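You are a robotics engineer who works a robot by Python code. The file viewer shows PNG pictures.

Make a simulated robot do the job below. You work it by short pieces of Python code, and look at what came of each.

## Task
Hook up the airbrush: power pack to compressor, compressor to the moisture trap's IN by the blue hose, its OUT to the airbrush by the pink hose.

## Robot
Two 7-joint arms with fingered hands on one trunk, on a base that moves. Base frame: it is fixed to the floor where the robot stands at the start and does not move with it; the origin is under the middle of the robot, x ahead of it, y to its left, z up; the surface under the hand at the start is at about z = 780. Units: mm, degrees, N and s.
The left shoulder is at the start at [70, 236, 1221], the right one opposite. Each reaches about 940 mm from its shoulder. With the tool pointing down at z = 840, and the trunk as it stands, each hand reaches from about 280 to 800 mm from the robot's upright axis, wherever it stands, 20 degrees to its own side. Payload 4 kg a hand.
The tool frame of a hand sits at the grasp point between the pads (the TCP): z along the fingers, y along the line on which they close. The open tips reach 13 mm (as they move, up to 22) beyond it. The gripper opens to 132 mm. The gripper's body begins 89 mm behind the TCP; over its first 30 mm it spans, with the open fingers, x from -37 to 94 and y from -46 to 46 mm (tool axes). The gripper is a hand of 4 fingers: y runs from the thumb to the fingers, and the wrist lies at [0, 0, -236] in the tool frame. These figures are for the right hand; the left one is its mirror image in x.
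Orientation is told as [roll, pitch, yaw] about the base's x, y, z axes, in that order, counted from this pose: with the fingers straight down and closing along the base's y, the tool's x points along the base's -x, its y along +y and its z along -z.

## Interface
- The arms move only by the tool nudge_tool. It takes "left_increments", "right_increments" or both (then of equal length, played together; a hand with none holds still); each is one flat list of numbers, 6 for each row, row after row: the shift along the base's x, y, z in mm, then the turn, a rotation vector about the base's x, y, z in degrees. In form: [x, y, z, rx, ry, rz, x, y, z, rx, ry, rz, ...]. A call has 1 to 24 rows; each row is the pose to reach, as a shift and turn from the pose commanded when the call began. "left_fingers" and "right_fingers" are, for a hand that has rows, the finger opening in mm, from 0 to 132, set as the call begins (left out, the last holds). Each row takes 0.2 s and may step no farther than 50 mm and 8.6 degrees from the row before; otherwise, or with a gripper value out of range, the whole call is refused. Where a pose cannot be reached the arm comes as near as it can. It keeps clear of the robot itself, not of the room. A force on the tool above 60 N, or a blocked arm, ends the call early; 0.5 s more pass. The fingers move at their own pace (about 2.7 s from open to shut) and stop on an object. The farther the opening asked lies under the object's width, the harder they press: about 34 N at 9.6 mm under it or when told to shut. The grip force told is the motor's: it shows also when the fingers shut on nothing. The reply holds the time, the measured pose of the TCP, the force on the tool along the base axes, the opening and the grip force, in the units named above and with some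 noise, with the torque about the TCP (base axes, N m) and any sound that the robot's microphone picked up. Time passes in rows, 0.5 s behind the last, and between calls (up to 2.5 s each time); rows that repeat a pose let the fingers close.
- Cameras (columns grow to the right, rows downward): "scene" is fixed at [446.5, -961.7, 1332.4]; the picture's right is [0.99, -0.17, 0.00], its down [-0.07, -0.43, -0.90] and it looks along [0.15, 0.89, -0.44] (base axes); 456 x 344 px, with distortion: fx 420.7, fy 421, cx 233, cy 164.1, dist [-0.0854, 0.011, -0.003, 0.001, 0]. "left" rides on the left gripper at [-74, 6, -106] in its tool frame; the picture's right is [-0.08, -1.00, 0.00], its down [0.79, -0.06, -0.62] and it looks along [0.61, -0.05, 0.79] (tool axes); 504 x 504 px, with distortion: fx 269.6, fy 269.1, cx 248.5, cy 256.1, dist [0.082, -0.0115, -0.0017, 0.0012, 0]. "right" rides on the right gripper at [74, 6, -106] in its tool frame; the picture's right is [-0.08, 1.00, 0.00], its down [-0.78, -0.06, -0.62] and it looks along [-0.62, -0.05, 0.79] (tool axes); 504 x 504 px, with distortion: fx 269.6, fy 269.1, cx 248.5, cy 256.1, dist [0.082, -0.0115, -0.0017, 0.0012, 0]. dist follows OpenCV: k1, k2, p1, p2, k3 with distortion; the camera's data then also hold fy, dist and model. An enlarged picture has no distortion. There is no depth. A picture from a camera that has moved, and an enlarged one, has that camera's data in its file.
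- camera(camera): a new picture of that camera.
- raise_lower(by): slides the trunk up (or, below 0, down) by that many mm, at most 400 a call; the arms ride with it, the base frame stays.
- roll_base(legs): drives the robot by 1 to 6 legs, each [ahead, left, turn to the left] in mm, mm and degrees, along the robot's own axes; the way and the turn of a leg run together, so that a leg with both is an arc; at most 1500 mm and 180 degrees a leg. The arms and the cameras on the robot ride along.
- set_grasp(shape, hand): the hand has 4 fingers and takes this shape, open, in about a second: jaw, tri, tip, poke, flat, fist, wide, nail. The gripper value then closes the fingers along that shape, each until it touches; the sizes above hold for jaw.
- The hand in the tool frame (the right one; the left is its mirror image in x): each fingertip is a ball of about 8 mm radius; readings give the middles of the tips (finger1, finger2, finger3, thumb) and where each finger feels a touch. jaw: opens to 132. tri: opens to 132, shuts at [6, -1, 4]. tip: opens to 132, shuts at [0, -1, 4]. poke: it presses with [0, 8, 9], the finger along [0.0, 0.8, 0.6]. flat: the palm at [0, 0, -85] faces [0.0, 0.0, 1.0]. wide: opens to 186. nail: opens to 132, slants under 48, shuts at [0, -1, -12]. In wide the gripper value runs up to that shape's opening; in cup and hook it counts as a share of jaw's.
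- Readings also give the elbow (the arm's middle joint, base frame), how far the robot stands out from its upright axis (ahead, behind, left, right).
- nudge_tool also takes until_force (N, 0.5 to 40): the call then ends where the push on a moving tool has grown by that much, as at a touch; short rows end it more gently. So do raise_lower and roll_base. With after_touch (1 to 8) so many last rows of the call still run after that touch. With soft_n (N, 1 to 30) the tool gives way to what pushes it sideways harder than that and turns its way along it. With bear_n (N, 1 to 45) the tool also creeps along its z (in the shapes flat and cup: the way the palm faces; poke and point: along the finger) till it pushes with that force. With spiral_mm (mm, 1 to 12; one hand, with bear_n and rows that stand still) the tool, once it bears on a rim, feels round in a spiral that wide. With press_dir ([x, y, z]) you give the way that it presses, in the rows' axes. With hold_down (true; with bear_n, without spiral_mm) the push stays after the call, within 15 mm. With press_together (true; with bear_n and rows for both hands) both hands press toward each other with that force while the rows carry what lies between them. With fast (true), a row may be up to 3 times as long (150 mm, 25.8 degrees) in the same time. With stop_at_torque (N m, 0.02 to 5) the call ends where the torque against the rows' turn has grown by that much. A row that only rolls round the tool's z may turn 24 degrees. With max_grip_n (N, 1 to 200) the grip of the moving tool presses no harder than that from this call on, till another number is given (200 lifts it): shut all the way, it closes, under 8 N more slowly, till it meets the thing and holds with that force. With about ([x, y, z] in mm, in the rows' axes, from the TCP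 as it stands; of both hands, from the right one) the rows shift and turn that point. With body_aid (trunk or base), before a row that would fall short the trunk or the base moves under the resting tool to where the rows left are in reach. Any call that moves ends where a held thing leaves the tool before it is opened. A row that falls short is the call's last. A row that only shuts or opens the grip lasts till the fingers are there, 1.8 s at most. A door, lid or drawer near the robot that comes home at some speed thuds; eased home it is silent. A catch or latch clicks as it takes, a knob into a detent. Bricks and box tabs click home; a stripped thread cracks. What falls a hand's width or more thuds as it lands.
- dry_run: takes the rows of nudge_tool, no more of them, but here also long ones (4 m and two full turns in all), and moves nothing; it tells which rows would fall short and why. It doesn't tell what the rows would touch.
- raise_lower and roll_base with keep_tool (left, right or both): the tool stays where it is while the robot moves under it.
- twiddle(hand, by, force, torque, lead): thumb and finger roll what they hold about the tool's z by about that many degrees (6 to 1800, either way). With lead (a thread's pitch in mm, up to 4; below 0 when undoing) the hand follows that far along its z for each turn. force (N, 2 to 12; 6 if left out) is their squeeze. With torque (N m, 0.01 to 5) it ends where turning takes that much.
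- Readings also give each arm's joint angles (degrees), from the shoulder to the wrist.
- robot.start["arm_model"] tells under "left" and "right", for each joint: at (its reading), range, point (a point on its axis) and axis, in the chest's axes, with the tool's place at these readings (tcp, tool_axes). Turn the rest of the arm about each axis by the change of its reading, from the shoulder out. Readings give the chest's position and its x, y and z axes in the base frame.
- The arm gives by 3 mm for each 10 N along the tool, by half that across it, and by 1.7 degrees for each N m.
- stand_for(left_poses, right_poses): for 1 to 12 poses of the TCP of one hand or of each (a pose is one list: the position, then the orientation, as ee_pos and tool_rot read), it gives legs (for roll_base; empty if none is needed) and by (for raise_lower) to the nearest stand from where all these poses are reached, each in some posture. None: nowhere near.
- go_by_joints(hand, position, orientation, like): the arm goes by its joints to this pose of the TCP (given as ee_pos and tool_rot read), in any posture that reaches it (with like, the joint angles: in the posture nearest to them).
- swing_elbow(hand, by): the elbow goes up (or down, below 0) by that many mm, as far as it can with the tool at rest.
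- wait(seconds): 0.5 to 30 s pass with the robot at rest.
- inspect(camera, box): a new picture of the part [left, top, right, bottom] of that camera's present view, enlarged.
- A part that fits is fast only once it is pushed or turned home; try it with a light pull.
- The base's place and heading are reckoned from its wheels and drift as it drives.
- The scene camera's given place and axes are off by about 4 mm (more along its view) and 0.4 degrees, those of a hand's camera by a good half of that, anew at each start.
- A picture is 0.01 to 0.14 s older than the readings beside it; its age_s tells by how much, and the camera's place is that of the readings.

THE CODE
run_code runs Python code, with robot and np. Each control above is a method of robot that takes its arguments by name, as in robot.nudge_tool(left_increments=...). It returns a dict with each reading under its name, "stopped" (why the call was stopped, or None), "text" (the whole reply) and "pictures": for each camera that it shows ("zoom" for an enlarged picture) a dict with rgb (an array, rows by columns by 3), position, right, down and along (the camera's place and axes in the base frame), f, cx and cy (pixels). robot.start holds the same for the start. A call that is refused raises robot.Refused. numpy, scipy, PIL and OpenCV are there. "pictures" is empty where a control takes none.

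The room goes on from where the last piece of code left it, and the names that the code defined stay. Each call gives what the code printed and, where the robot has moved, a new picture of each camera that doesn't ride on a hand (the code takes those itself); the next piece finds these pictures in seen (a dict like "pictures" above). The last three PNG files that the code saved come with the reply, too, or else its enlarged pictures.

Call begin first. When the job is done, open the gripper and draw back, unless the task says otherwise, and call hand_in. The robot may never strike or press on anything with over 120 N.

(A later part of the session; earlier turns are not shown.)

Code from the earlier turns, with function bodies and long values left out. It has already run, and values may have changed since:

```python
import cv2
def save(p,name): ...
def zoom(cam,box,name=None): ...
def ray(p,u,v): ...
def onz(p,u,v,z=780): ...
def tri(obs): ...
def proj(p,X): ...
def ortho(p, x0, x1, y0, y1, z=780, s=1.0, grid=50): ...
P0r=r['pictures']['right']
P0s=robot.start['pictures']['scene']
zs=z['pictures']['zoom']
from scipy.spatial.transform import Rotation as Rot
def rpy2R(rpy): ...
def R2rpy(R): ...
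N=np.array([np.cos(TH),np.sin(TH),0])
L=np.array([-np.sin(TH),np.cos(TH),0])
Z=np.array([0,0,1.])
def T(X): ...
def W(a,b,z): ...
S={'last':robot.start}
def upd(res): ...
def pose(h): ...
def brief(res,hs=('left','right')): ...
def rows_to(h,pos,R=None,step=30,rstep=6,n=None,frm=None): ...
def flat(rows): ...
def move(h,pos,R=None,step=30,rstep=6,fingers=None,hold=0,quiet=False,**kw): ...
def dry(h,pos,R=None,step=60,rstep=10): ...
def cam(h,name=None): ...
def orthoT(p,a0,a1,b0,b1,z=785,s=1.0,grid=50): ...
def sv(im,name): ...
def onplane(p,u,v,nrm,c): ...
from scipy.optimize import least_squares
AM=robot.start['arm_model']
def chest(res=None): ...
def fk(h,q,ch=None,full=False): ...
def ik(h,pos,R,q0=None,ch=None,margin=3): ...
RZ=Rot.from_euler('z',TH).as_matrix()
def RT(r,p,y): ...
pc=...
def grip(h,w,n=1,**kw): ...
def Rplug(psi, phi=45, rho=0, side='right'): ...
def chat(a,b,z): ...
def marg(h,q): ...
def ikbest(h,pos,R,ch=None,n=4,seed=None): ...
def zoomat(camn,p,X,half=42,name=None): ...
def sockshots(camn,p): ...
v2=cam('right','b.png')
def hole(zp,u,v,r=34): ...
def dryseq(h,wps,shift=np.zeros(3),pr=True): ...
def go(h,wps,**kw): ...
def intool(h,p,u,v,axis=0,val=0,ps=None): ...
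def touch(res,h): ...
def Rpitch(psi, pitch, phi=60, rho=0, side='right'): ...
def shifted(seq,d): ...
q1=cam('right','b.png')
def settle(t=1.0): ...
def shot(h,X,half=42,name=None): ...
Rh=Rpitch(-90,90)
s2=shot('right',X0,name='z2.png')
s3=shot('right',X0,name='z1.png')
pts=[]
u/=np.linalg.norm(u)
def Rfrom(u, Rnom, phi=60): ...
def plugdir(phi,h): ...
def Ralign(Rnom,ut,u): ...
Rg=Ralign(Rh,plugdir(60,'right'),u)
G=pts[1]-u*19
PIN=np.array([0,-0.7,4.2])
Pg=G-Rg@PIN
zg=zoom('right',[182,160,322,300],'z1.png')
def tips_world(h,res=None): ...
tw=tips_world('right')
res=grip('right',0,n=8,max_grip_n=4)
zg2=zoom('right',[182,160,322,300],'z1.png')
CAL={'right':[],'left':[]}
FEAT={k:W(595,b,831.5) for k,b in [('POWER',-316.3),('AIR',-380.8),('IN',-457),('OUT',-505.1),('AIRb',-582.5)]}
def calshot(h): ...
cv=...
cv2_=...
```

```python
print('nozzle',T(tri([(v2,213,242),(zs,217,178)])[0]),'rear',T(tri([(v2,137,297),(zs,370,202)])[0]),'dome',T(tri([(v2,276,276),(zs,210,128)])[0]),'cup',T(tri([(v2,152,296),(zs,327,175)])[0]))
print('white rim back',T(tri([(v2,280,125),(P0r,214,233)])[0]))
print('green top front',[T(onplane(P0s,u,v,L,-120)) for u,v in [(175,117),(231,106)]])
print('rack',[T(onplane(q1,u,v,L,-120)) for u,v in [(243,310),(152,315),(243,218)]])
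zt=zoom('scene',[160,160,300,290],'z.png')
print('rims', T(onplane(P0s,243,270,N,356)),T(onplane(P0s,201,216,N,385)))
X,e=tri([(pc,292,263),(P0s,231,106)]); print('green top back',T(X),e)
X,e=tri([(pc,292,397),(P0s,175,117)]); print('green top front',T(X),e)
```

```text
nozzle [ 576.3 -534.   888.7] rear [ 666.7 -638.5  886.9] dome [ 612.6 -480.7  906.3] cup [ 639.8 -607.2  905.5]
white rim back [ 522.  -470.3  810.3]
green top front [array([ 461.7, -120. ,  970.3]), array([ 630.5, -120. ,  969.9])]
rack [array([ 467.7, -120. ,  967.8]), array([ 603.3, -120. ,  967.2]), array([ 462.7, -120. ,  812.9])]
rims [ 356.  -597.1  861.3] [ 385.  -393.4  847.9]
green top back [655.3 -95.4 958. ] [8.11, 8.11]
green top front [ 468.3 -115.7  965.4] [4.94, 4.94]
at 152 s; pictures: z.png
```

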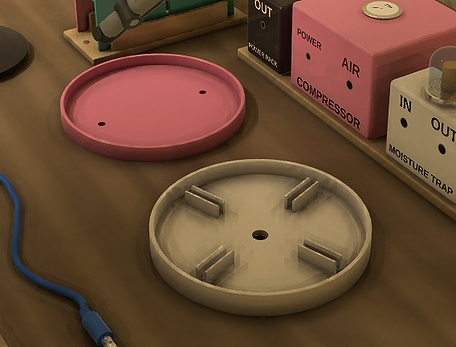

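```python
def seg(a,b,r,n=6): return [(np.array(a,float)+(np.array(b,float)-np.array(a,float))*t,r) for t in np.linspace(0,1,n)]
def handmodel(h,op=13,spare='both'):
    s=[]; y=op/2+8
    for sg in (1,-1):
        kn=np.array([0,sg*(42+0.36*op if op<60 else 64+0.1*(op-60)),-45]); dj=np.array([0,sg*(y+14*(1-op/150)),-18])
        s+=seg([0,sg*y,4],dj,9,3)+seg(dj,kn,12,3)+seg(kn,[0,sg*32,-92],11,4)
    for x in (-23,23):
        if spare in('both','in'): s+=seg([x,78,4],[x,30,-92],10,8)
        if spare in('both','out'): s+=seg([x,102,-11],[x,30,-92],10,8)
    s+=seg([0,12,-118],[0,8,-160],38,3)+seg([0,-12,-118],[0,-8,-160],38,3)+seg([0,0,-180],[0,0,-236],42,3)+[(np.array([0,0,-240.]),55),(np.array([0,0,-300.]),55)]
    s+=[(np.array([82,6,-112.]),24),(np.array([55,6,-120.]),14),(np.array([0,-48,-150.]),24)]
    P=np.array([p for p,r in s]);Rr=np.array([r for p,r in s],float)
    if h=='left': P[:,0]*=-1
    return P,Rr
BOX={'pack':(595,712,-268,-212,780,866),'comp':(595,712,-408,-288,780,882),'trap':(595,640,-527,-437,780,867),'stand':(595,640,-605,-553,780,867),'dome':(598,640,-502,-460,860,918),
     'board':(587,763,-626,-196,780,791),'rackbase':(430,648,-134,-57,780,800),'rack':(455,640,-128,-70,780,980),'wall':(878,1000,-1200,1500,0,2500),'table':(236,860,-638,1500,740,780),'card':(520,725,-26,420,780,800)}
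CAPS={'brush':((576,-534,888),(667,-639,887),7),'cup':((640,-607,895),(640,-607,910),10)}
for t in np.linspace(0,1,9): CAPS['card%.2f'%t]=((530+150*t,-22,785+263*t),(530+150*t,400,785+263*t),4)
RINGS={'white':((443,-468),86,808),'pink':((466,-247),86,803)}
DRIFT=np.zeros(3)
def clear(h,P,R,op=13,spare='both',skip=(),top=3):
    Q,rr=handmodel(h,op,spare); Q=(Q@R.T+P)@RZ-DRIFT; out={}
    for k,b in BOX.items():
        lo=np.array(b[0::2]);hi=np.array(b[1::2]); d=np.linalg.norm(np.maximum(np.maximum(lo-Q,Q-hi),0),axis=1)-rr; out[k]=(d.min(),int(d.argmin()))
    for k,(a,b,r) in CAPS.items():
        a=np.array(a,float);b=np.array(b,float);t=np.clip((Q-a)@(b-a)/((b-a)@(b-a)),0,1); d=np.linalg.norm(Q-a-t[:,None]*(b-a),axis=1)-rr-r; out[k]=(d.min(),int(d.argmin()))
    for k,(c,r,zt) in RINGS.items():
        dr=np.abs(np.linalg.norm(Q[:,:2]-c,axis=1)-r); d=np.hypot(dr,np.maximum(Q[:,2]-zt,0))-rr; out[k]=(d.min(),int(d.argmin()))
    return [(k,round(v[0]),v[1]) for k,v in sorted(out.items(),key=lambda kv:kv[1][0]) if k not in skip][:top]
def pathclear(h,wps,op=13,spare='both',skip=()):
    p0,Rc=pose(h); worst=[]
    for p,R in wps:
        rv=Rot.from_matrix(R@Rc.T).as_rotvec(); w=None
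        for t in np.linspace(0,1,12)[1:]:
            c=clear(h,p0+(p-p0)*t,Rot.from_rotvec(rv*t).as_matrix()@Rc,op,spare,skip,1)[0]
            if w is None or c[1]<w[1]: w=c
        worst.append(w); p0,Rc=p,R
    return worst
print(pathclear('right',cv+cv2_,130))
print(clear('right',W(573,-316,833.5),Rplug(0,60),13,'in'),clear('left',W(573,-240,833.5),Rplug(0,60,15,'left'),13,'both'))
```

```text
[('dome', 61, 10), ('brush', 47, 10), ('brush', 48, 10), ('comp', 36, 28), ('comp', 42, 28), ('dome', 30, 10), ('dome', 29, 10), ('brush', 36, 36), ('brush', 38, 36)]
[('comp', -3, 28), ('board', 20, 20), ('table', 22, 20)] [('rack', 0, 28), ('pack', 10, 10), ('pink', 21, 13)]
at 152 s; pictures: none, as the robot has not moved
```

```python
for p,R in cv+cv2_:
    res=move('right',p,R,quiet=True,step=25)
    if res['stopped']: break
    calshot('right')
sv(np.vstack([np.hstack([cv2.resize(d['full']['rgb'],(336,336)) for d in CAL['right'][i:i+3]]) for i in (0,3,6)]),'t.png')
```

```text
1 ['POWER', 'AIR', 'IN', 'OUT']
2 ['POWER', 'AIR', 'IN', 'OUT', 'AIRb']
3 ['POWER', 'AIR', 'IN', 'OUT', 'AIRb']
4 ['IN', 'OUT', 'AIRb']
5 ['POWER', 'AIR', 'IN', 'OUT', 'AIRb']
6 ['POWER', 'AIR', 'IN', 'OUT', 'AIRb']
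7 ['POWER', 'AIR', 'IN', 'OUT', 'AIRb']
8 ['POWER', 'AIR', 'IN', 'OUT', 'AIRb']
9 ['POWER', 'AIR', 'IN', 'OUT', 'AIRb']
at 177 s; pictures: scene, t.png
```

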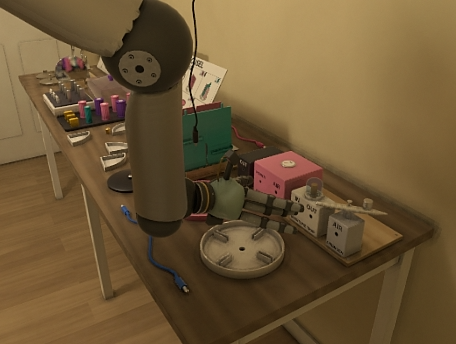

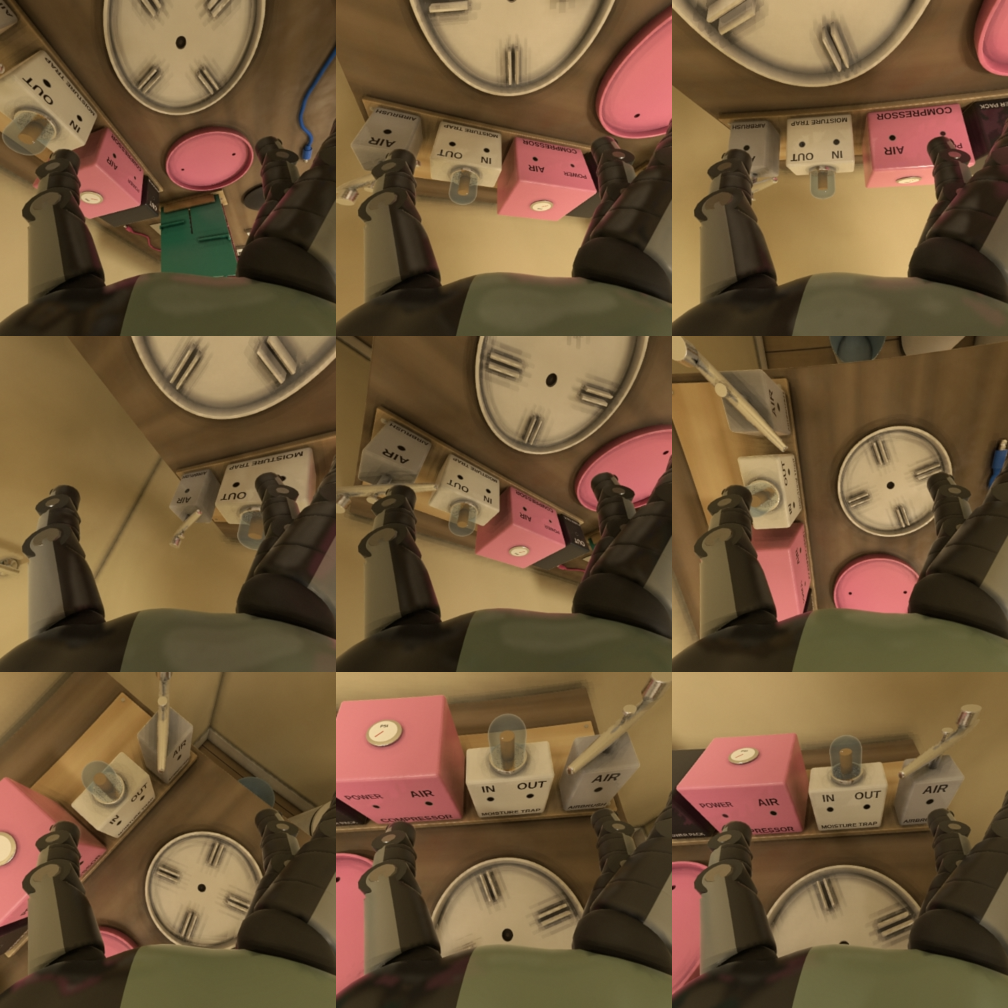

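```python
def findhole(zp,X,dia=7.0,maxd=90):
    g=cv2.GaussianBlur(zp['rgb'].astype(np.float32).sum(2),(0,0),1.0)
    c=proj(zp,X)[0]
    th=np.linspace(0,2*np.pi,40,endpoint=False)
    ring=proj(zp,X+np.outer(np.cos(th),L)*dia/2+np.outer(np.sin(th),Z)*dia/2)-c
    m=int(np.abs(ring).max()*1.9)+3
    def mask(s):
        im=np.zeros((2*m+1,2*m+1),np.uint8); cv2.fillPoly(im,[np.round((ring*s+m)*16).astype(np.int32)],1,shift=4); return im.astype(np.float32)
    inner=mask(0.8); outer=mask(1.7)-mask(1.25)
    gi=cv2.filter2D(g,-1,inner/inner.sum()); go_=cv2.filter2D(g,-1,outer/outer.sum())
    vi=np.sqrt(np.maximum(cv2.filter2D(g*g,-1,inner/inner.sum())-gi**2,0)); vo=np.sqrt(np.maximum(cv2.filter2D(g*g,-1,outer/outer.sum())-go_**2,0))
    sc=(go_-gi-vi-vo)/(go_+20)
    yy,xx=np.mgrid[:g.shape[0],:g.shape[1]]; sc[np.hypot(xx-c[0],yy-c[1])>maxd]=-9
    v,u=np.unravel_index(sc.argmax(),sc.shape)
    if sc[v,u]<0.2 or u<m or v<m or u+m>=g.shape[1] or v+m>=g.shape[0]: return None
    sub=g[v-m:v+m+1,u-m:u+m+1]; w=np.clip((go_[v,u]-sub)/(go_[v,u]-gi[v,u]),0,1); w=np.clip((w-0.35)/0.3,0,1)*mask(1.45)
    ys,xs=np.mgrid[-m:m+1,-m:m+1]
    return u+(w*xs).sum()/w.sum(),v+(w*ys).sum()/w.sum(),float(sc[v,u])
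DIA={'pOUT':5.8,'POWER':5.8,'AIR':7,'IN':7,'OUT':7,'AIRb':7}
def detect(h,start=0):
    tiles=[]
    for d in CAL[h][start:]:
        d['uv']={}; row=[]
        for k in FEAT:
            t=np.zeros((130,130,3),np.uint8)
            if k in d['z']:
                zp=d['z'][k]; f=findhole(zp,FEAT[k],DIA[k]); im=zp['rgb'].copy()
                if f: d['uv'][k]=f[:2]; cv2.drawMarker(im,(int(round(f[0])),int(round(f[1]))),(0,255,0),0,10,1)
                t=cv2.resize(im[122:382,122:382],(130,130),interpolation=cv2.INTER_AREA)
            row.append(t)
        tiles.append(np.vstack(row))
    sv(np.hstack(tiles),'t.png')
detect('right')
```

```text
at 177 s; pictures: t.png
```

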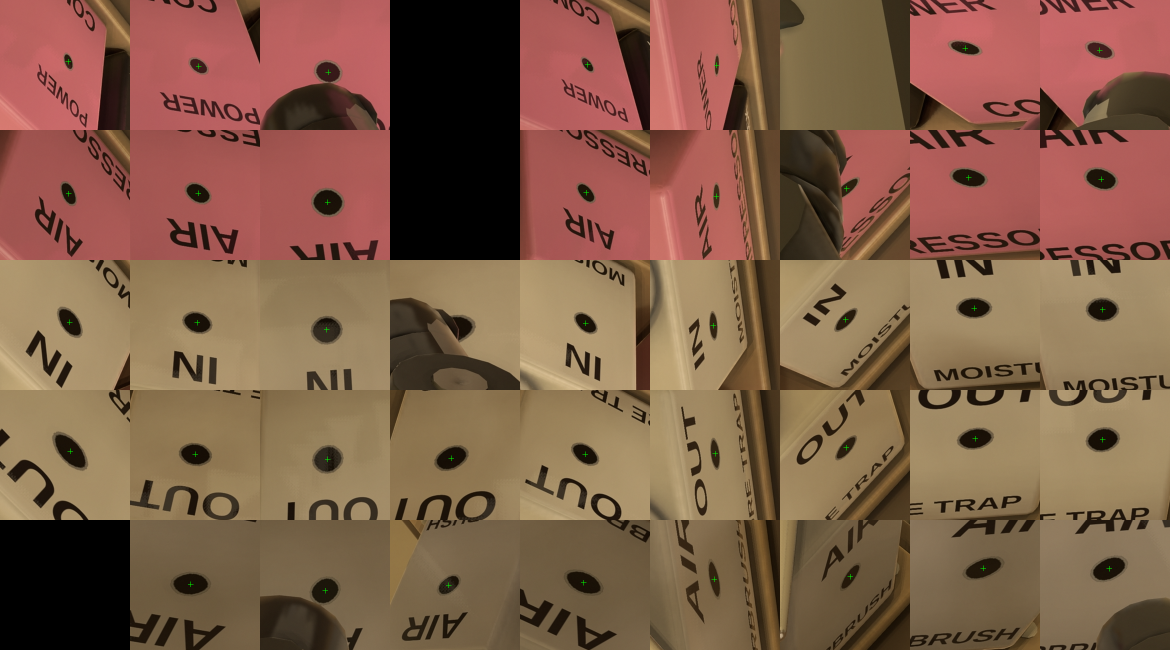

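```python
CAL['right'][6]['uv'].pop('AIR',None)
CORR={'right':np.zeros(6),'left':np.zeros(6)}
def corrected(p,h,ps=None,c=None):
    c=CORR[h] if c is None else c
    P,R=ps or p['pose']; dR=Rot.from_rotvec(R@np.radians(c[3:])).as_matrix()
    q=dict(p); q['position']=np.array(p['position'])+R@c[:3]
    for k in('right','down','along'): q[k]=dR@np.array(p[k])
    return q
def bundle(h,views,fixX=None,sigp=0.5,sigr=0.12):
    ks=[k for k in FEAT if sum(k in d['uv'] for d in views)>=2]; nv=len(views)
    def f(x):
        c=x[:6]; Xs=x[6:6+3*len(ks)].reshape(-1,3); dv=x[6+3*len(ks):].reshape(nv,6); r=[]
        for j,d in enumerate(views):
            for i,k in enumerate(ks):
                if k in d['uv']:
                    q=corrected(d['z'][k],h,d['pose'],c+dv[j]); r+=list((proj(q,Xs[i])[0]-d['uv'][k])/1.5)
        return np.r_[r,c[:3]/3,c[3:]/0.4,(dv[:,:3]/sigp).ravel(),(dv[:,3:]/sigr).ravel()]
    x0=np.r_[np.zeros(6),np.array([FEAT[k] for k in ks]).ravel(),np.zeros(6*nv)]
    s=least_squares(f,x0); cov=np.linalg.inv(s.jac.T@s.jac)
    print('corr',np.round(s.x[:6],2),'sd',np.round(np.sqrt(np.diag(cov))[:6],2),'chi2',round(2*s.cost,1),'n',len(s.fun)-len(x0))
    Xs=s.x[6:6+3*len(ks)].reshape(-1,3)
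    for k,X in zip(ks,Xs): print(k,T(X))
    print(np.round(s.x[6+3*len(ks):].reshape(nv,6),2))
    return s.x[:6],dict(zip(ks,Xs))
c,XS=bundle('right',CAL['right'])
CORR['right']=c
zz=corrected(zg,'right'); print(proj(zz,[tw[1],tw[3]]))
```

```text
corr [-0.86  0.06 -1.71  0.11 -0.17 -0.1 ] sd [0.94 0.46 0.93 0.1  0.16 0.17] chi2 19.3 n 63
POWER [ 592.7 -318.4  836.8]
AIR [ 592.7 -381.7  836.9]
IN [ 592.7 -456.8  836.9]
OUT [ 592.7 -504.2  837. ]
AIRb [ 592.6 -581.1  837.2]
[[-0.33 -0.51  0.14  0.13 -0.01  0.02]
 [-0.12 -0.03  0.01  0.   -0.03  0.01]
 [ 0.01 -0.18  0.25  0.02  0.03  0.04]
 [-0.02  0.16  0.05 -0.04 -0.01 -0.04]
 [-0.03  0.31 -0.06 -0.08 -0.02 -0.07]
 [ 0.51  0.51  0.02 -0.14  0.05  0.04]
 [ 0.36 -0.19 -0.28  0.04  0.07  0.03]
 [-0.67 -0.11  0.18  0.07 -0.12 -0.05]
 [ 0.27  0.04 -0.35  0.    0.02  0.01]]
[[415.24213698 253.77628095]
 [ 63.15673719 271.68099002]]
at 177 s; pictures: none, as the robot has not moved
```

```python
S['hand']='right'
pts=[]
for a,b in [((266,97),(227,73)),((265,152),(236,141)),((261,340),(261,349)),((259,416),(272,442))]:
    X,e=tri([(corrected(s2,'right'),*a),(corrected(s3,'right'),*b)]); pts.append(X); print(T(X),e)
G=pts[1]-u*0
uA=pts[0]-pts[3]; uA/=np.linalg.norm(uA)
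Rg=Ralign(Rh,plugdir(60,'right'),uA); G=pts[1]-uA*19; Pg=G-Rg@PIN; print(T(Pg))
wp=[(W(500,-490,950),Rplug(-20,50)),(W(480,-500,970),Rplug(-70,25)),(W(440,-450,990),Rpitch(-90,65)),(Pg+W(0,-70,0),Rg)]
print(pathclear('right',wp,130))
go('right',wp,step=25)
move('right',Pg,Rg,step=8,hold=2,fingers=26); settle(1); move('right',Pg,Rg,hold=2); settle(0.5)
zg=zoom('right',[182,160,322,300],'z1.png'); zg['pose']=pose('right')
zl=shot('left',G,half=42,name='z2.png')
tw=tips_world('right'); zz=corrected(zg,'right'); print(proj(zz,[tw[1],tw[3]]),proj(zz,pts)); print('left view',proj(zl,[tw[1],tw[3],G]))
```

```text
[ 424.  -298.7  966.2] [0.41, 0.41]
[ 424.  -299.4  975.3] [0.63, 0.63]
[ 424.2 -298.1 1001.5] [0.01, 0.01]
[ 424.3 -298.6 1012.3] [0.2, 0.2]
[ 423.4 -301.5  997.9]
[('brush', 58, 0), ('dome', 59, 10), ('dome', 63, 10), ('dome', 103, 10)]
right hand would fall short: row 4 (row 4: the arm would meet the robot's body; short by 71.0 mm and 24.0 degrees; another posture of the arm reaches the last pose; with body_aid the robot looks for a place from which the rows are in reach)
Traceback (most recent call last):
  File "code52", line 11, in <module>
    go('right',wp,step=25)
    ~~^^^^^^^^^^^^^^^^^^^^
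  File "code25", line 4, in go
    dryseq(h,wps); raise RuntimeError('not in reach')
                   ^^^^^^^^^^^^^^^^^^^^^^^^^^^^^^^^^^
RuntimeError: not in reach
at 177 s; pictures: scene
```

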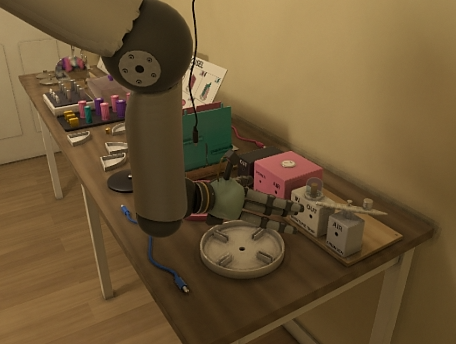

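```python
print(S['last']['right_joint angles'],T(S['last']['right_elbow']))
for wp in ([cv2_[2],cv2_[1],(W(470,-480,980),RT(0,-10,60)),(W(450,-450,990),Rpitch(-100,75)),(Pg+W(0,-70,0),Rg),(Pg,Rg)],
           [(W(520,-560,1000),Rplug(-30,50)),(W(520,-620,1050),Rplug(-80,30)),(W(470,-560,1050),Rpitch(-110,55)),(W(450,-450,1000),Rpitch(-100,80)),(Pg+W(0,-70,0),Rg),(Pg,Rg)]):
    print(dryseq('right',wp),pathclear('right',wp,130))
```

```text
[59.8, 20.6, -148.3, 70.6, 57.6, -60.5, -171.9] [ 205.8 -620.2 1255.7]
right hand would fall short: row 4, 5, 6 (row 4: the arm would meet the robot's body; short by 6.0 mm and 3.0 degrees; another posture of the arm reaches the last pose; with body_aid the robot looks for a place from which the rows are in reach)
False [('dome', 39, 10), ('dome', 29, 10), ('dome', 33, 10), ('dome', 79, 10), ('dome', 95, 10), ('comp', 140, 10)]
right hand would fall short: row 3, 4, 5, 6 (row 3: joint 6 at its end (1 is at the shoulder); short by 20.0 mm and 10.0 degrees; another posture of the arm reaches the last pose; with body_aid the robot looks for a place from which the rows are in reach)
False [('brush', 60, 0), ('dome', 83, 10), ('cup', 128, 10), ('dome', 100, 10), ('dome', 102, 10), ('comp', 140, 10)]
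at 177 s; pictures: scene
```

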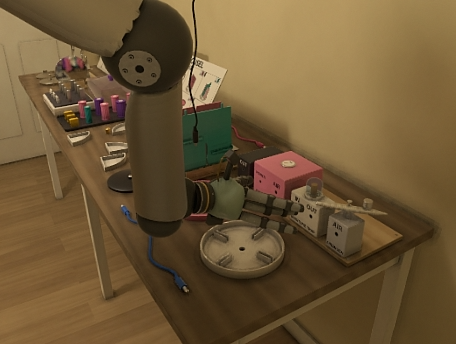

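```python
def iks(h,pos,R,n=14,ch=None,seed=0):
    rng=np.random.default_rng(seed); rg=np.array(AM[h]['range'],float); mid=rg.mean(1); half=(rg[:,1]-rg[:,0])/2; out=[]
    for i in range(n):
        q0=mid+half*rng.uniform(-.8,.8,7)
        def f(q):
            p,Rq=fk(h,q,ch); return np.r_[p-pos,3*Rot.from_matrix(Rq@R.T).as_rotvec(degrees=True),1.0*((q-mid)/half)**3]
        s=least_squares(f,q0,bounds=(rg[:,0]+1,rg[:,1]-1),max_nfev=60)
        if np.linalg.norm(s.fun[:6])<1 and all(np.abs(s.x-o).max()>25 for o in out): out.append(s.x)
    for q in out: print(np.round(q),'margin',round(marg(h,q)),'elbow',T(fk(h,q,ch,True)[2][3]))
    return out
print('grasp');a_=iks('right',Pg,Rg)
print('insert');b_=iks('right',W(573,-316,838),Rplug(0,60))
print('free');c_=iks('right',W(420,-620,1080),Rpitch(-100,70))
```

```text
grasp
[ 69.  29. -87.  80. -57.   3. -43.] margin 27 elbow [ 232.3 -656.4 1329.4]
insert
[  54.    0. -127.   41.    6.  -44. -147.] margin 20 elbow [ 203.  -489.8 1224. ]
[ 27.  -7. -44.  35.  29. -13. 121.] margin 16 elbow [ 104.9 -452.  1146.7]
[ 33.  -1. -71.  35.  29. -25. 147.] margin 22 elbow [ 129.8 -479.1 1157.5]
free
[-60. 136.  28.  94. -40.  24. -30.] margin 6 elbow [ 176.2 -743.7 1550.2]
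[  99.   55. -114.   90.  -67.   12.  -44.] margin 17 elbow [ 158.4 -783.3 1464.9]
[111.  -9. 134.  91.  59.  17.  22.] margin 13 elbow [ 263.8 -484.  1547.3]
at 177 s; pictures: none, as the robot has not moved
```

```python
go('right',[(W(500,-520,980),Rplug(-10,65)),(W(500,-680,1060),Rplug(-35,50))])
def gbj(h,p,R,like=None):
    a=dict(hand=h,position=[float(x) for x in p],orientation=[float(x) for x in R2rpy(R)])
    if like is not None: a['like']=[float(x) for x in like]
    res=upd(robot.go_by_joints(**a)); brief(res,[h]); print(res[h+'_joint angles'],T(res[h+'_elbow'])); return res
gbj('right',W(420,-620,1080),Rpitch(-100,70),[99,55,-114,90,-67,12,-44])
go('right',[(Pg+W(0,-70,0),Rg)],step=25)
move('right',Pg,Rg,step=8,hold=2,fingers=26,quiet=True); settle(1); move('right',Pg,Rg,hold=2); r_=settle(0.5); print(r_['right_joint angles']); brief(r_)
zg=zoom('right',[182,160,322,300],'z1.png'); zg['pose']=pose('right')
zl=shot('left',G,half=42,name='z2.png')
tw=tips_world('right'); zz=corrected(zg,'right'); print(proj(zz,[tw[1],tw[3]]),proj(zz,pts)); print('left view',proj(zl,[tw[1],tw[3],G]))
```

```text
right T [ 500.8 -678.6 1061.4] rot [0.1, 49.9, 167.5] F [0.4 0.2 0.3] M [0.02, -0.01, 0.01] w 131.2 g 0.1
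  > left_touch: [-, [-0.3, 4.0, -7.3], -, [0.3, -8.2, -8.7]]
  > right joints allow a turn about the tool's z of: [360.0, -90.0]
right T [ 420.9 -619.7 1079.6] rot [0.0, -10.0, 102.4] F [0.6 1.2 0.2] M [-0.03, 0.02, 0.03] w 131.2 g 0.0
  > left_touch: [-, [-0.9, 4.0, -7.0], -, [0.0, -8.1, -8.6]]
[95.4, 56.2, -108.6, 90.0, -68.7, 10.0, -44.6] [ 155.8 -786.8 1456.6]
right T [ 423.  -370.4  997.5] rot [0.5, -29.9, 112.7] F [-0.3 -0.2 -0.1] M [-0.03, -0.01, 0.0] w 131.2 g 0.0
  > left_touch: [-, [0.5, 4.3, -7.1], -, [0.8, -8.3, -10.2]]
  > right joints allow a turn about the tool's z of: [230.0, -150.0]
right T [ 424.2 -301.2  998.1] rot [0.4, -30.0, 112.0] F [ 0.1 -0.5  0.9] M [0.01, 0.0, 0.01] w 25.5 g 0.0
  > left_mean force: [-0.14, 0.04, -0.28]
  > left_touch: [-, [0.0, 4.4, -7.0], -, [-0.7, -6.5, -9.3]]
  > right_mean force: [-0.38, 0.27, 0.46]
  > right joints allow a turn about the tool's z of: [230.0, -160.0]
[77.4, 29.2, -101.8, 83.2, -46.6, 9.0, -35.4]
left T [ 461.4 -298.4 1291.3] rot [-0.3, -50.1, 22.3] F [-0.5 -0.1  0. ] M [0.02, -0.04, 0.01] w 5.5 g 12.2
right T [ 424.2 -301.   998. ] rot [0.4, -30.0, 112.0] F [ 0.7 -1.3  0.7] M [0.0, 0.0, 0.01] w 25.5 g 0.1
  > left_mean force: [-0.12, 0.42, -0.01]
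  > left_touch: [-, [0.0, 4.9, -7.3], -, [0.3, -7.0, -8.0]]
  > right_mean force: [0.21, 0.01, -0.03]
[[398.95031947 241.45332962]
 [ 78.87454504 271.78565101]] [[235.74376224  84.50399146]
 [238.30975126 133.93358563]
 [245.93757849 305.40165445]
 [248.88596253 379.48460371]]
left view [[242.80415094 338.5787529 ]
 [253.86519832 162.36758383]
 [252.18394357 253.05017475]]
at 191 s; pictures: scene, z1.png, z2.png
```

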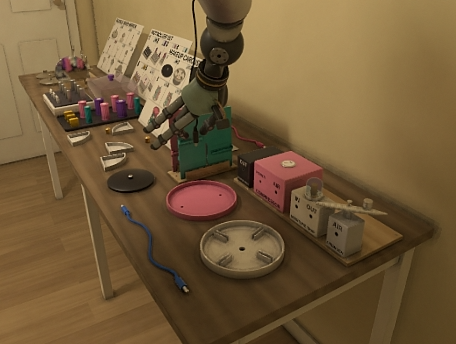

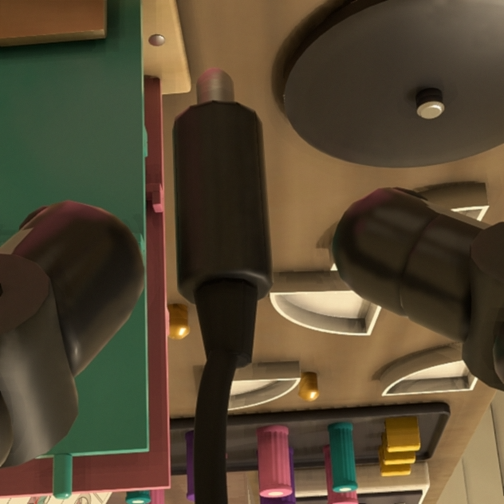

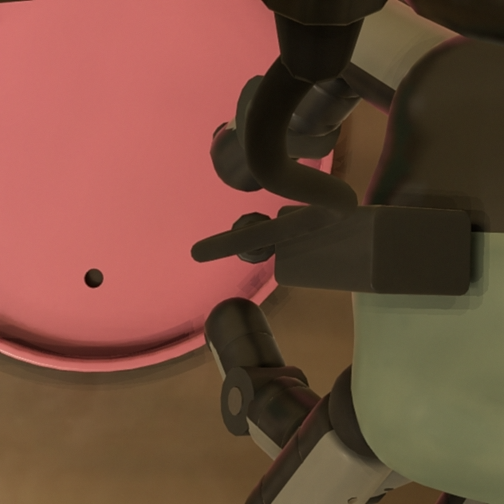

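```python
res=grip('left',0,n=1,max_grip_n=6); touch(res,'left')
Pg2=Pg+W(2.5,-3.8,-0.5)
move('right',Pg2,Rg,hold=3); settle(0.5)
zg=zoom('right',[182,160,322,300],'z1.png'); zg['pose']=pose('right')
zl=shot('left',G,half=42,name='z2.png')
zp5=zoom('left',[180,190,320,330],'z3.png')
```

```text
['left_fingertips: [[-23.3, 78.5, 3.6], [-0.3, 8.6, -11.1], [23.4, 77.7, 3.2], [0.1, -13.4, -13.3]]', 'left_touch: [-, [0.3, 3.9, -7.3], -, [-0.2, -6.8, -8.9]]']
right T [ 426.9 -305.   997.4] rot [-0.1, -29.7, 112.9] F [-0.  -0.9  0.1] M [0.0, 0.02, 0.01] w 25.5 g 0.1
  > left_mean force: [0.07, -0.07, 0.3]
  > left_touch: [-, [-0.7, 3.8, -9.0], -, [-0.2, -6.6, -9.6]]
  > right_mean force: [0.18, 0.3, -0.22]
  > right joints allow a turn about the tool's z of: [230.0, -160.0]
at 193 s; pictures: scene, z1.png, z2.png, z3.png
```

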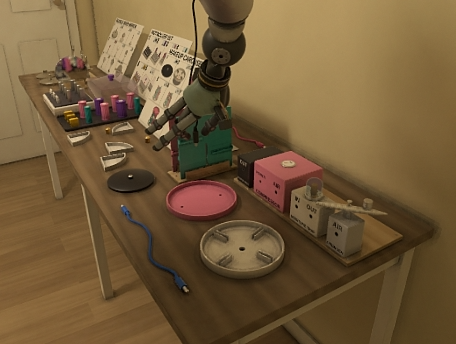

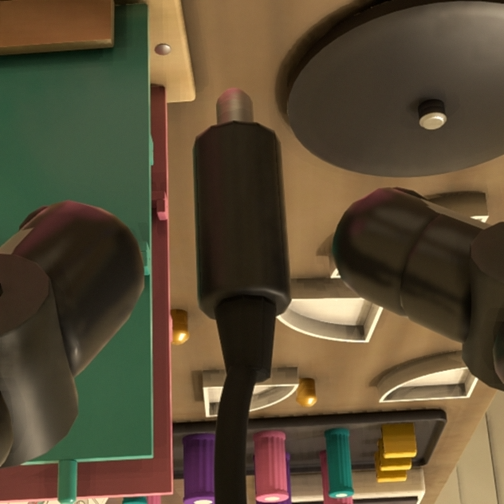

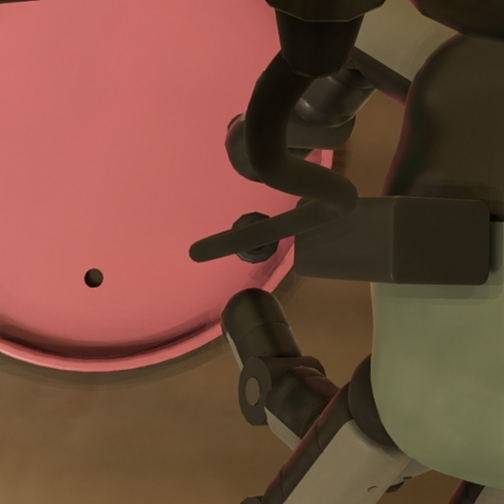

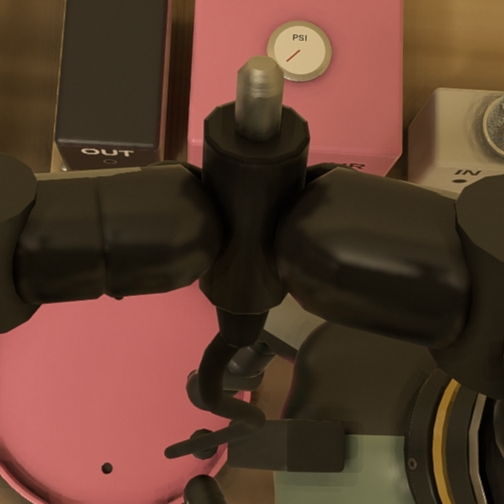

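```python
import re
def tch(res,h):
    for ln in res['text'].split('\n'):
        if ln.startswith(h+'_touch'):
            t=eval(ln.split(':',1)[1].replace('-,','None,').replace('-]','None]'))
            return t
    return [None]*4
def watch(h,n=4,dt=0.5):
    for i in range(n):
        r_=settle(dt); t=tch(r_,h); print(r_[h+'_gripper_width'],r_[h+'_grip_force'],t[1],t[3],r_[h+'_fingertips'][1],r_[h+'_fingertips'][3],r_['stopped'])
res=grip('right',0,n=1,max_grip_n=5); brief(res,['right']); touch(res,'right')
watch('right')
zg2=zoom('right',[182,160,322,300],'z1.png'); zg2['pose']=pose('right')
zl=shot('left',G,half=42,name='z2.png')
```

```text
right T [ 427.  -304.9  997.4] rot [0.1, -29.8, 112.8] F [-0.2 -0.3 -0.2] M [-0.02, -0.02, -0.02] w 8.6 g 4.8
  > left_mean force: [-0.18, -0.11, 0.02]
  > left_touch: [-, [-0.3, 4.1, -9.4], -, [-0.4, -7.0, -8.9]]
  > right_mean force: [0.1, -0.19, 0.28]
  > right_touch: [-, [0.3, 7.6, 4.9], -, [0.0, -6.1, 4.2]]
  > right joints allow a turn about the tool's z of: [230.0, -160.0]
['right_fingertips: [[22.4, 95.1, -5.3], [0.0, 12.8, 4.6], [-23.6, 93.6, -5.3], [-0.1, -12.9, 4.4]]', 'right_touch: [-, [0.3, 7.6, 4.9], -, [0.0, -6.1, 4.2]]']
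8.2 4.6 [-0.4, 7.3, 4.6] [0.1, -5.7, 4.4] [0.0, 12.8, 4.6] [-0.1, -12.9, 4.4] None
8.2 4.5 [0.2, 6.4, 5.1] [-0.9, -6.0, 3.9] [0.0, 12.8, 4.6] [-0.1, -12.9, 4.4] None
8.2 4.6 [-0.2, 7.4, 5.5] [-0.8, -6.8, 4.3] [0.0, 12.8, 4.6] [-0.1, -12.9, 4.4] None
8.2 5.1 [1.0, 7.1, 4.9] [-0.2, -6.2, 3.7] [0.0, 12.8, 4.6] [-0.1, -12.9, 4.4] None
at 197 s; pictures: scene, z1.png, z2.png
```

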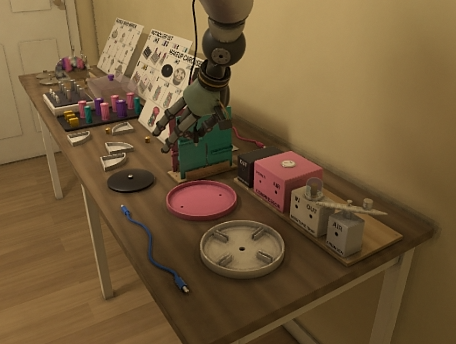

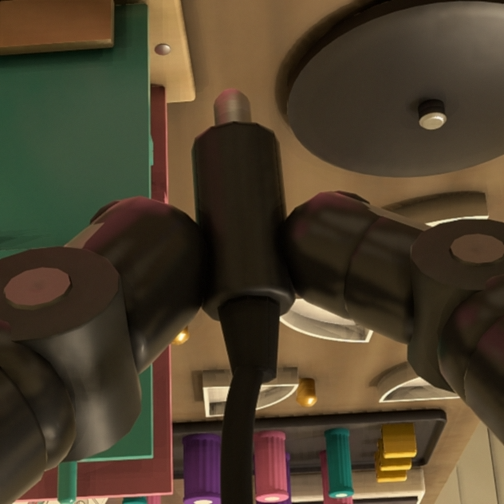

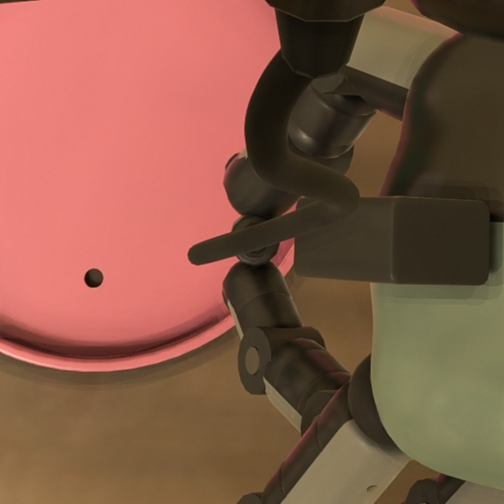

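```python
ims=[zg2['rgb']]
for g in (12,20):
    res=grip('right',0,n=2,max_grip_n=g); print(g,res['stopped'])
    watch('right',3,1.5)
    ims.append(zoom('right',[182,160,322,300])['rgb'])
    if S['last']['right_gripper_width']<3: break
touch(S['last'],'left'); touch(S['last'],'right')
res=grip('right',0,n=1,max_grip_n=5)
sv(np.hstack(ims),'t.png')
```

```text
12 None
8.2 11.7 [-0.2, 6.7, 4.8] [0.4, -6.4, 3.9] [0.0, 12.8, 4.6] [0.2, -12.1, 2.8] None
8.2 12.0 [0.3, 6.6, 5.5] [-0.3, -6.0, 3.5] [0.0, 12.8, 4.6] [0.2, -12.1, 2.8] None
8.2 12.5 [0.1, 6.9, 5.2] [-0.4, -6.1, 4.2] [-0.3, 12.5, 5.0] [-0.2, -13.5, 3.0] None
20 None
7.8 20.1 [0.5, 6.7, 4.7] [-0.6, -5.8, 4.2] [-0.3, 12.5, 5.0] [0.5, -12.5, 2.7] None
7.8 19.9 [-0.2, 7.3, 5.1] [0.2, -5.3, 3.1] [-0.3, 12.5, 5.0] [0.5, -12.5, 2.7] None
7.8 20.1 [0.3, 6.9, 5.3] [0.0, -6.5, 3.6] [-0.3, 12.5, 5.0] [0.5, -12.5, 2.7] None
['left_fingertips: [[-23.3, 78.5, 3.6], [-0.3, 8.6, -11.1], [23.4, 77.7, 3.2], [0.1, -13.4, -13.3]]', 'left_touch: [-, [0.3, 3.7, -9.3], -, [-0.2, -7.2, -8.9]]']
['right_fingertips: [[22.6, 78.8, 3.1], [-0.3, 12.5, 5.0], [-23.0, 77.5, 4.1], [0.5, -12.5, 2.7]]', 'right_touch: [-, [0.3, 6.9, 5.3], -, [0.0, -6.5, 3.6]]']
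at 208 s; pictures: scene, t.png
```

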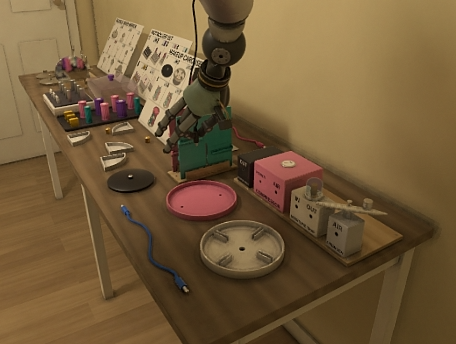

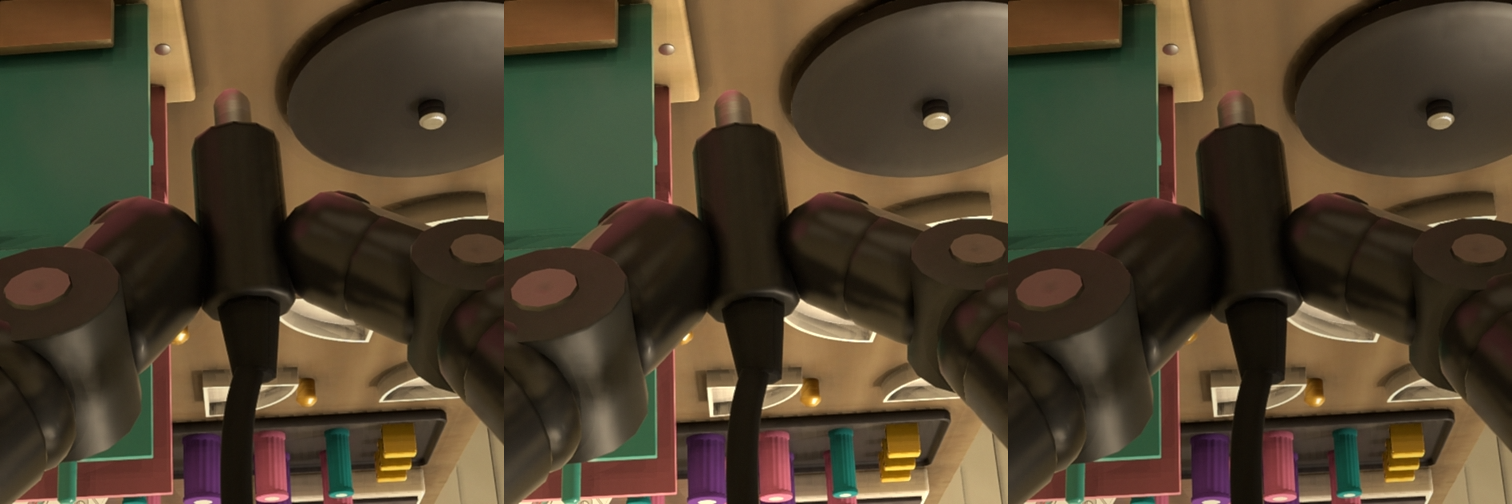

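```python
def unwrap_rows(h,wps,shift=np.zeros(3)):
    p0,Rc=pose(h); rows=[]; prev=np.zeros(3)
    for p,R in wps:
        rv=Rot.from_matrix(R@Rc.T).as_rotvec(degrees=True); n=np.linalg.norm(rv)
        if n>1e-6:
            alt=rv/n*(n-360)
            if np.linalg.norm(alt-prev)<np.linalg.norm(rv-prev): rv=alt
        prev=rv; rows.append(np.r_[np.array(p)-shift-p0,rv])
    return rows
def interp(ps0,ps1,t):
    rv=Rot.from_matrix(ps1[1]@ps0[1].T).as_rotvec(); return ps0[0]+(ps1[0]-ps0[0])*t,Rot.from_rotvec(rv*t).as_matrix()@ps0[1]
def handgap(l,r,opl=13,opr=13):
    Ql,rl=handmodel('left',opl);Qr,rr=handmodel('right',opr); Ql=Ql@l[1].T+l[0];Qr=Qr@r[1].T+r[0]
    return (np.linalg.norm(Ql[:,None]-Qr[None],axis=2)-rl[:,None]-rr[None]).min()
def dry2(wl,wr,shift=np.zeros(3),opl=13,opr=13,pr=True):
    res=robot.dry_run(left_increments=flat(unwrap_rows('left',wl,shift)),right_increments=flat(unwrap_rows('right',wr,shift)))
    txt='\n'.join(x for x in res['text'].split('\n') if 'fingertips at the last' not in x)
    if pr or 'every row' not in txt: print(txt)
    if pr:
        l0,r0=pose('left'),pose('right'); out=[]
        for l,r in zip(wl,wr):
            out.append((round(min(handgap(interp(l0,l,t),interp(r0,r,t),opl,opr) for t in np.linspace(0.1,1,8))),round(np.linalg.norm(l[0]-r[0])))); l0,r0=l,r
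        print('gap,dist',out); print('L',pathclear('left',wl,opl)); print('R',pathclear('right',wr,opr))
    return 'every row' in txt
def go2(wl,wr,step=30,rstep=6,**kw):
    if not dry2(wl,wr,pr=False): raise RuntimeError('not in reach')
    # dense path, sent in calls of up to 24 rows
    l0,r0=pose('left'),pose('right'); dl=[];dr=[]
    for l,r in zip(wl,wr):
        n=max(len(rows_to('left',l[0],l[1],step,rstep,frm=l0)),len(rows_to('right',r[0],r[1],step,rstep,frm=r0)))
        dl+=[interp(l0,l,(i+1)/n) for i in range(n)]; dr+=[interp(r0,r,(i+1)/n) for i in range(n)]; l0,r0=l,r
    for i in range(0,len(dl),24):
        res=upd(robot.nudge_tool(left_increments=flat(unwrap_rows('left',dl[i:i+24])),right_increments=flat(unwrap_rows('right',dr[i:i+24])),**kw))
        if res['stopped'] or 'out of reach' in res['text']: brief(res); raise RuntimeError('stopped')
    brief(res); print(res['left_joint angles'],res['right_joint angles']); return res
wr=[(W(440,-400,1090),Rpitch(-70,60)),(W(460,-430,1190),Rpitch(-35,25)),(W(480,-400,1260),Rpitch(0,5)),(W(480,-380,1270),Rpitch(0,5))]
wl=[(W(460,-240,1230),Rplug(0,45,0,'left')),(W(460,-220,1150),Rplug(10,35,-10,'left')),(W(460,-260,1090),Rplug(20,20,-25,'left')),(W(460,-320,1035),Rplug(30,10,-35,'left'))]
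dry2(wl,wr)
```

```text
every row is in reach
gap,dist [(33, 214), (26, 214), (29, 221), (70, 243)]
L [('rack', 224, 20), ('rack', 134, 20), ('rack', 80, 44), ('rack', 71, 44)]
R [('rack', 176, 10), ('dome', 227, 10), ('dome', 297, 10), ('dome', 336, 20)]
at 208 s; pictures: scene
```

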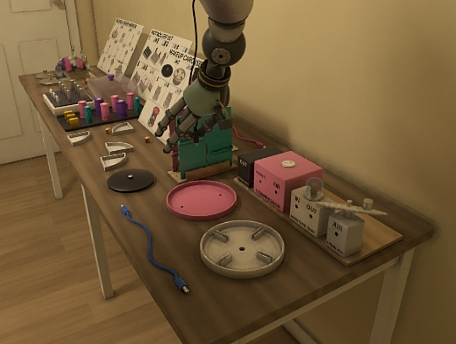

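```python
go2(wl,wr,step=30,rstep=7)
cam('right','b.png');cam('left','a.png');
zg3=zoom('right',[182,160,322,300],'z1.png'); zg3['pose']=pose('right')
```

```text
left T [ 460.4 -319.5 1035. ] rot [-35.5, -8.0, 58.4] F [-0.2 -0.4  0.2] M [-0.02, 0.01, 0.01] w 5.9 g 5.9
right T [ 481.  -382.1 1270.3] rot [-0.4, 55.2, -158.0] F [ 0.2 -0.6 -0.5] M [0.0, -0.01, 0.01] w 6.9 g 5.2
  > left_touch: [-, [-0.6, 3.9, -8.7], -, [-0.7, -7.3, -7.5]]
  > right_touch: [-, [0.6, 6.6, 5.3], -, [-0.2, -5.5, 4.3]]
  > left joints allow a turn about the tool's z of: [110.0, -340.0]
  > right joints allow a turn about the tool's z of: [260.0, -100.0]
[91.4, 18.7, -121.3, 96.8, -27.1, -20.9, -77.1] [124.1, 21.1, -123.7, 123.3, -65.3, -38.8, -79.4]
at 214 s; pictures: scene, b.png, a.png, z1.png
```

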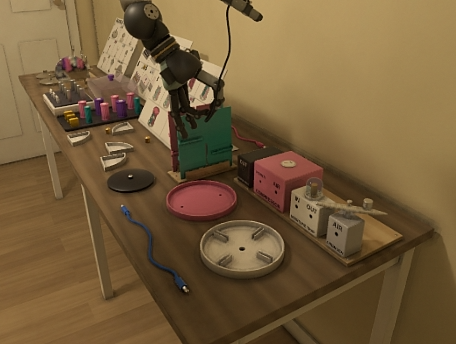

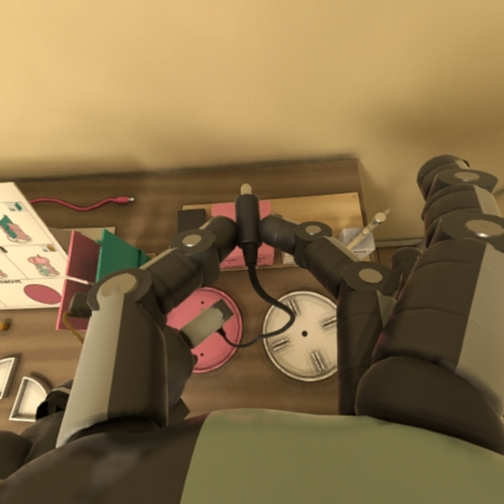

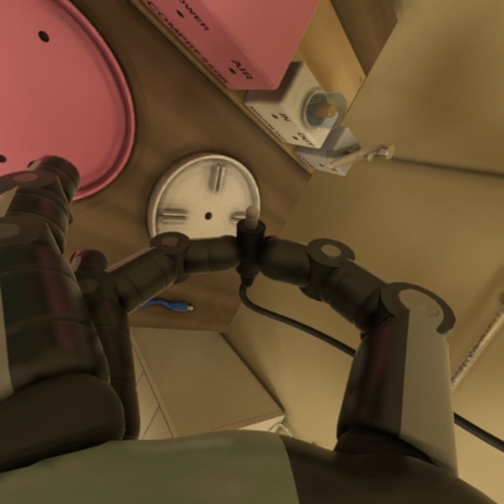

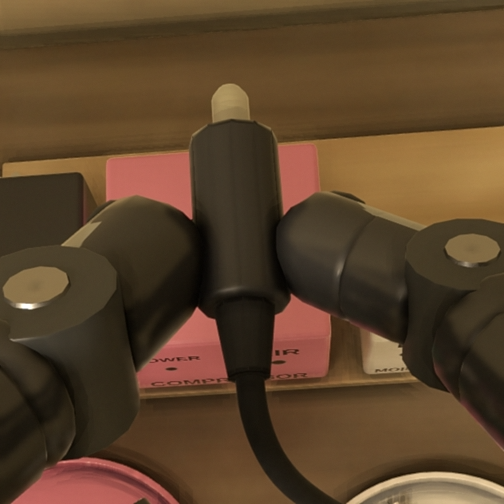

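```python
res=upd(robot.nudge_tool(left_increments=[0.]*6,left_fingers=45,max_grip_n=200)); brief(res)
Rl=Rpitch(90,90,side='left')
print(dryseq('left',[(W(440,-270,1030),Rplug(30,10,-35,'left')),(W(430,-290,1000),Rl)]))
move('left',W(440,-270,1030),None,quiet=True)
upd(robot.set_grasp(shape='tip',hand='left'))
res=move('left',W(430,-290,990),Rl,rstep=8,fingers=40); brief(res,['right'])
q1=cam('left','a.png');q2=cam('right','b.png')
zg4=zoom('right',[182,160,322,300],'z1.png'); zg4['pose']=pose('right')
```

```text
left T [ 460.3 -319.4 1035. ] rot [-35.5, -8.0, 58.4] F [-0.4  0.1  0.6] M [0.03, -0.01, 0.0] w 42.9 g 0.1
right T [ 480.8 -381.8 1270.3] rot [-0.4, 55.2, -158.0] F [ 0.5  0.4 -0.3] M [-0.01, -0.01, 0.03] w 6.9 g 5.3
  > left_mean force: [0.02, -0.08, 0.06]
  > right_mean force: [0.14, 0.08, -0.41]
  > right_touch: [-, [0.5, 7.7, 5.0], -, [0.7, -5.5, 4.1]]
  > left joints allow a turn about the tool's z of: [110.0, -340.0]
every row is in reach
True
left T [ 428.9 -288.2  990.4] rot [0.0, 30.1, 112.4] F [ 0.5 -0.  -0.6] M [-0.01, -0.03, -0.04] w 40.4 g 0.1
  > right_touch: [-, [-0.8, 6.9, 5.1], -, [-0.3, -6.0, 4.2]]
  > left joints allow a turn about the tool's z of: [160.0, -230.0]
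right T [ 481.1 -380.3 1269.8] rot [-0.2, 55.1, -157.8] F [-0.1 -0.2  0.2] M [-0.01, -0.02, -0.02] w 6.9 g 5.0
  > right_touch: [-, [-0.8, 6.9, 5.1], -, [-0.3, -6.0, 4.2]]
  > left joints allow a turn about the tool's z of: [160.0, -230.0]
at 220 s; pictures: scene, a.png, b.png, z1.png
```

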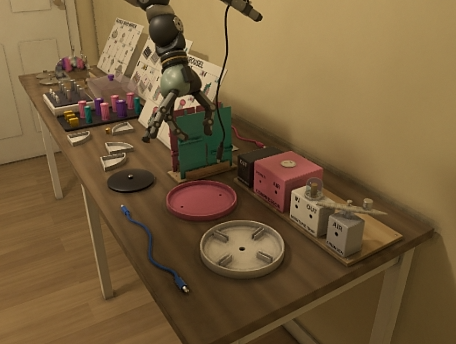

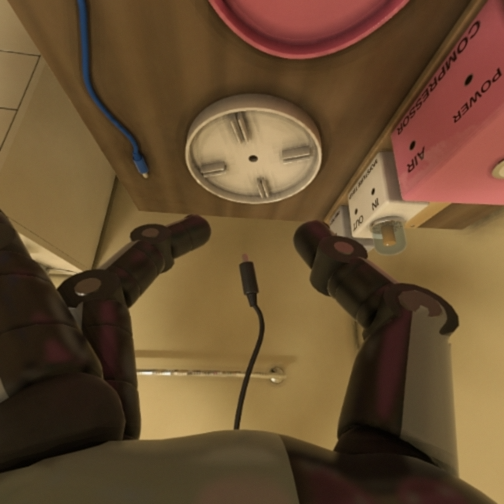

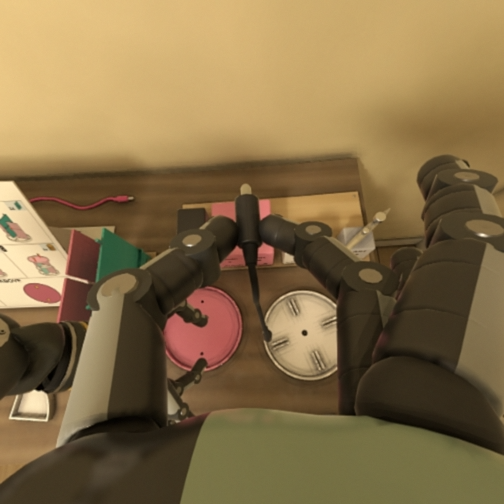

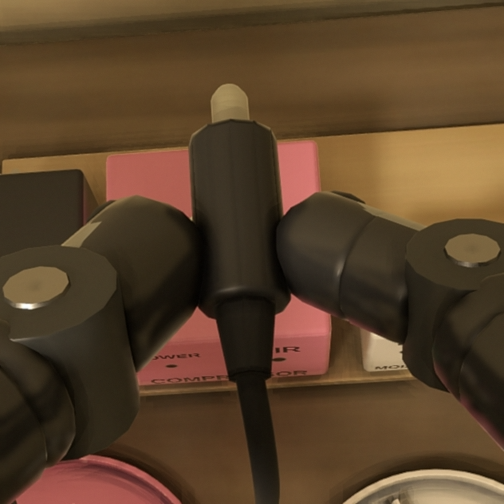

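```python
XB,e=tri([(q1,248,277),(q2,268,337)]); print(T(XB),e)
settle(1.0)
b1=shot('left',XB); b2=shot('right',XB); b3=zoom('scene',[192,128,248,170])
sv(np.hstack([b1['rgb'],b2['rgb'],np.pad(b3['rgb'],((0,504-b3['rgb'].shape[0]),(0,0),(0,0)))]),'t.png')
```

```text
[ 436.9 -387.3  977.3] [1.15, 1.15]
at 221 s; pictures: scene, t.png
```

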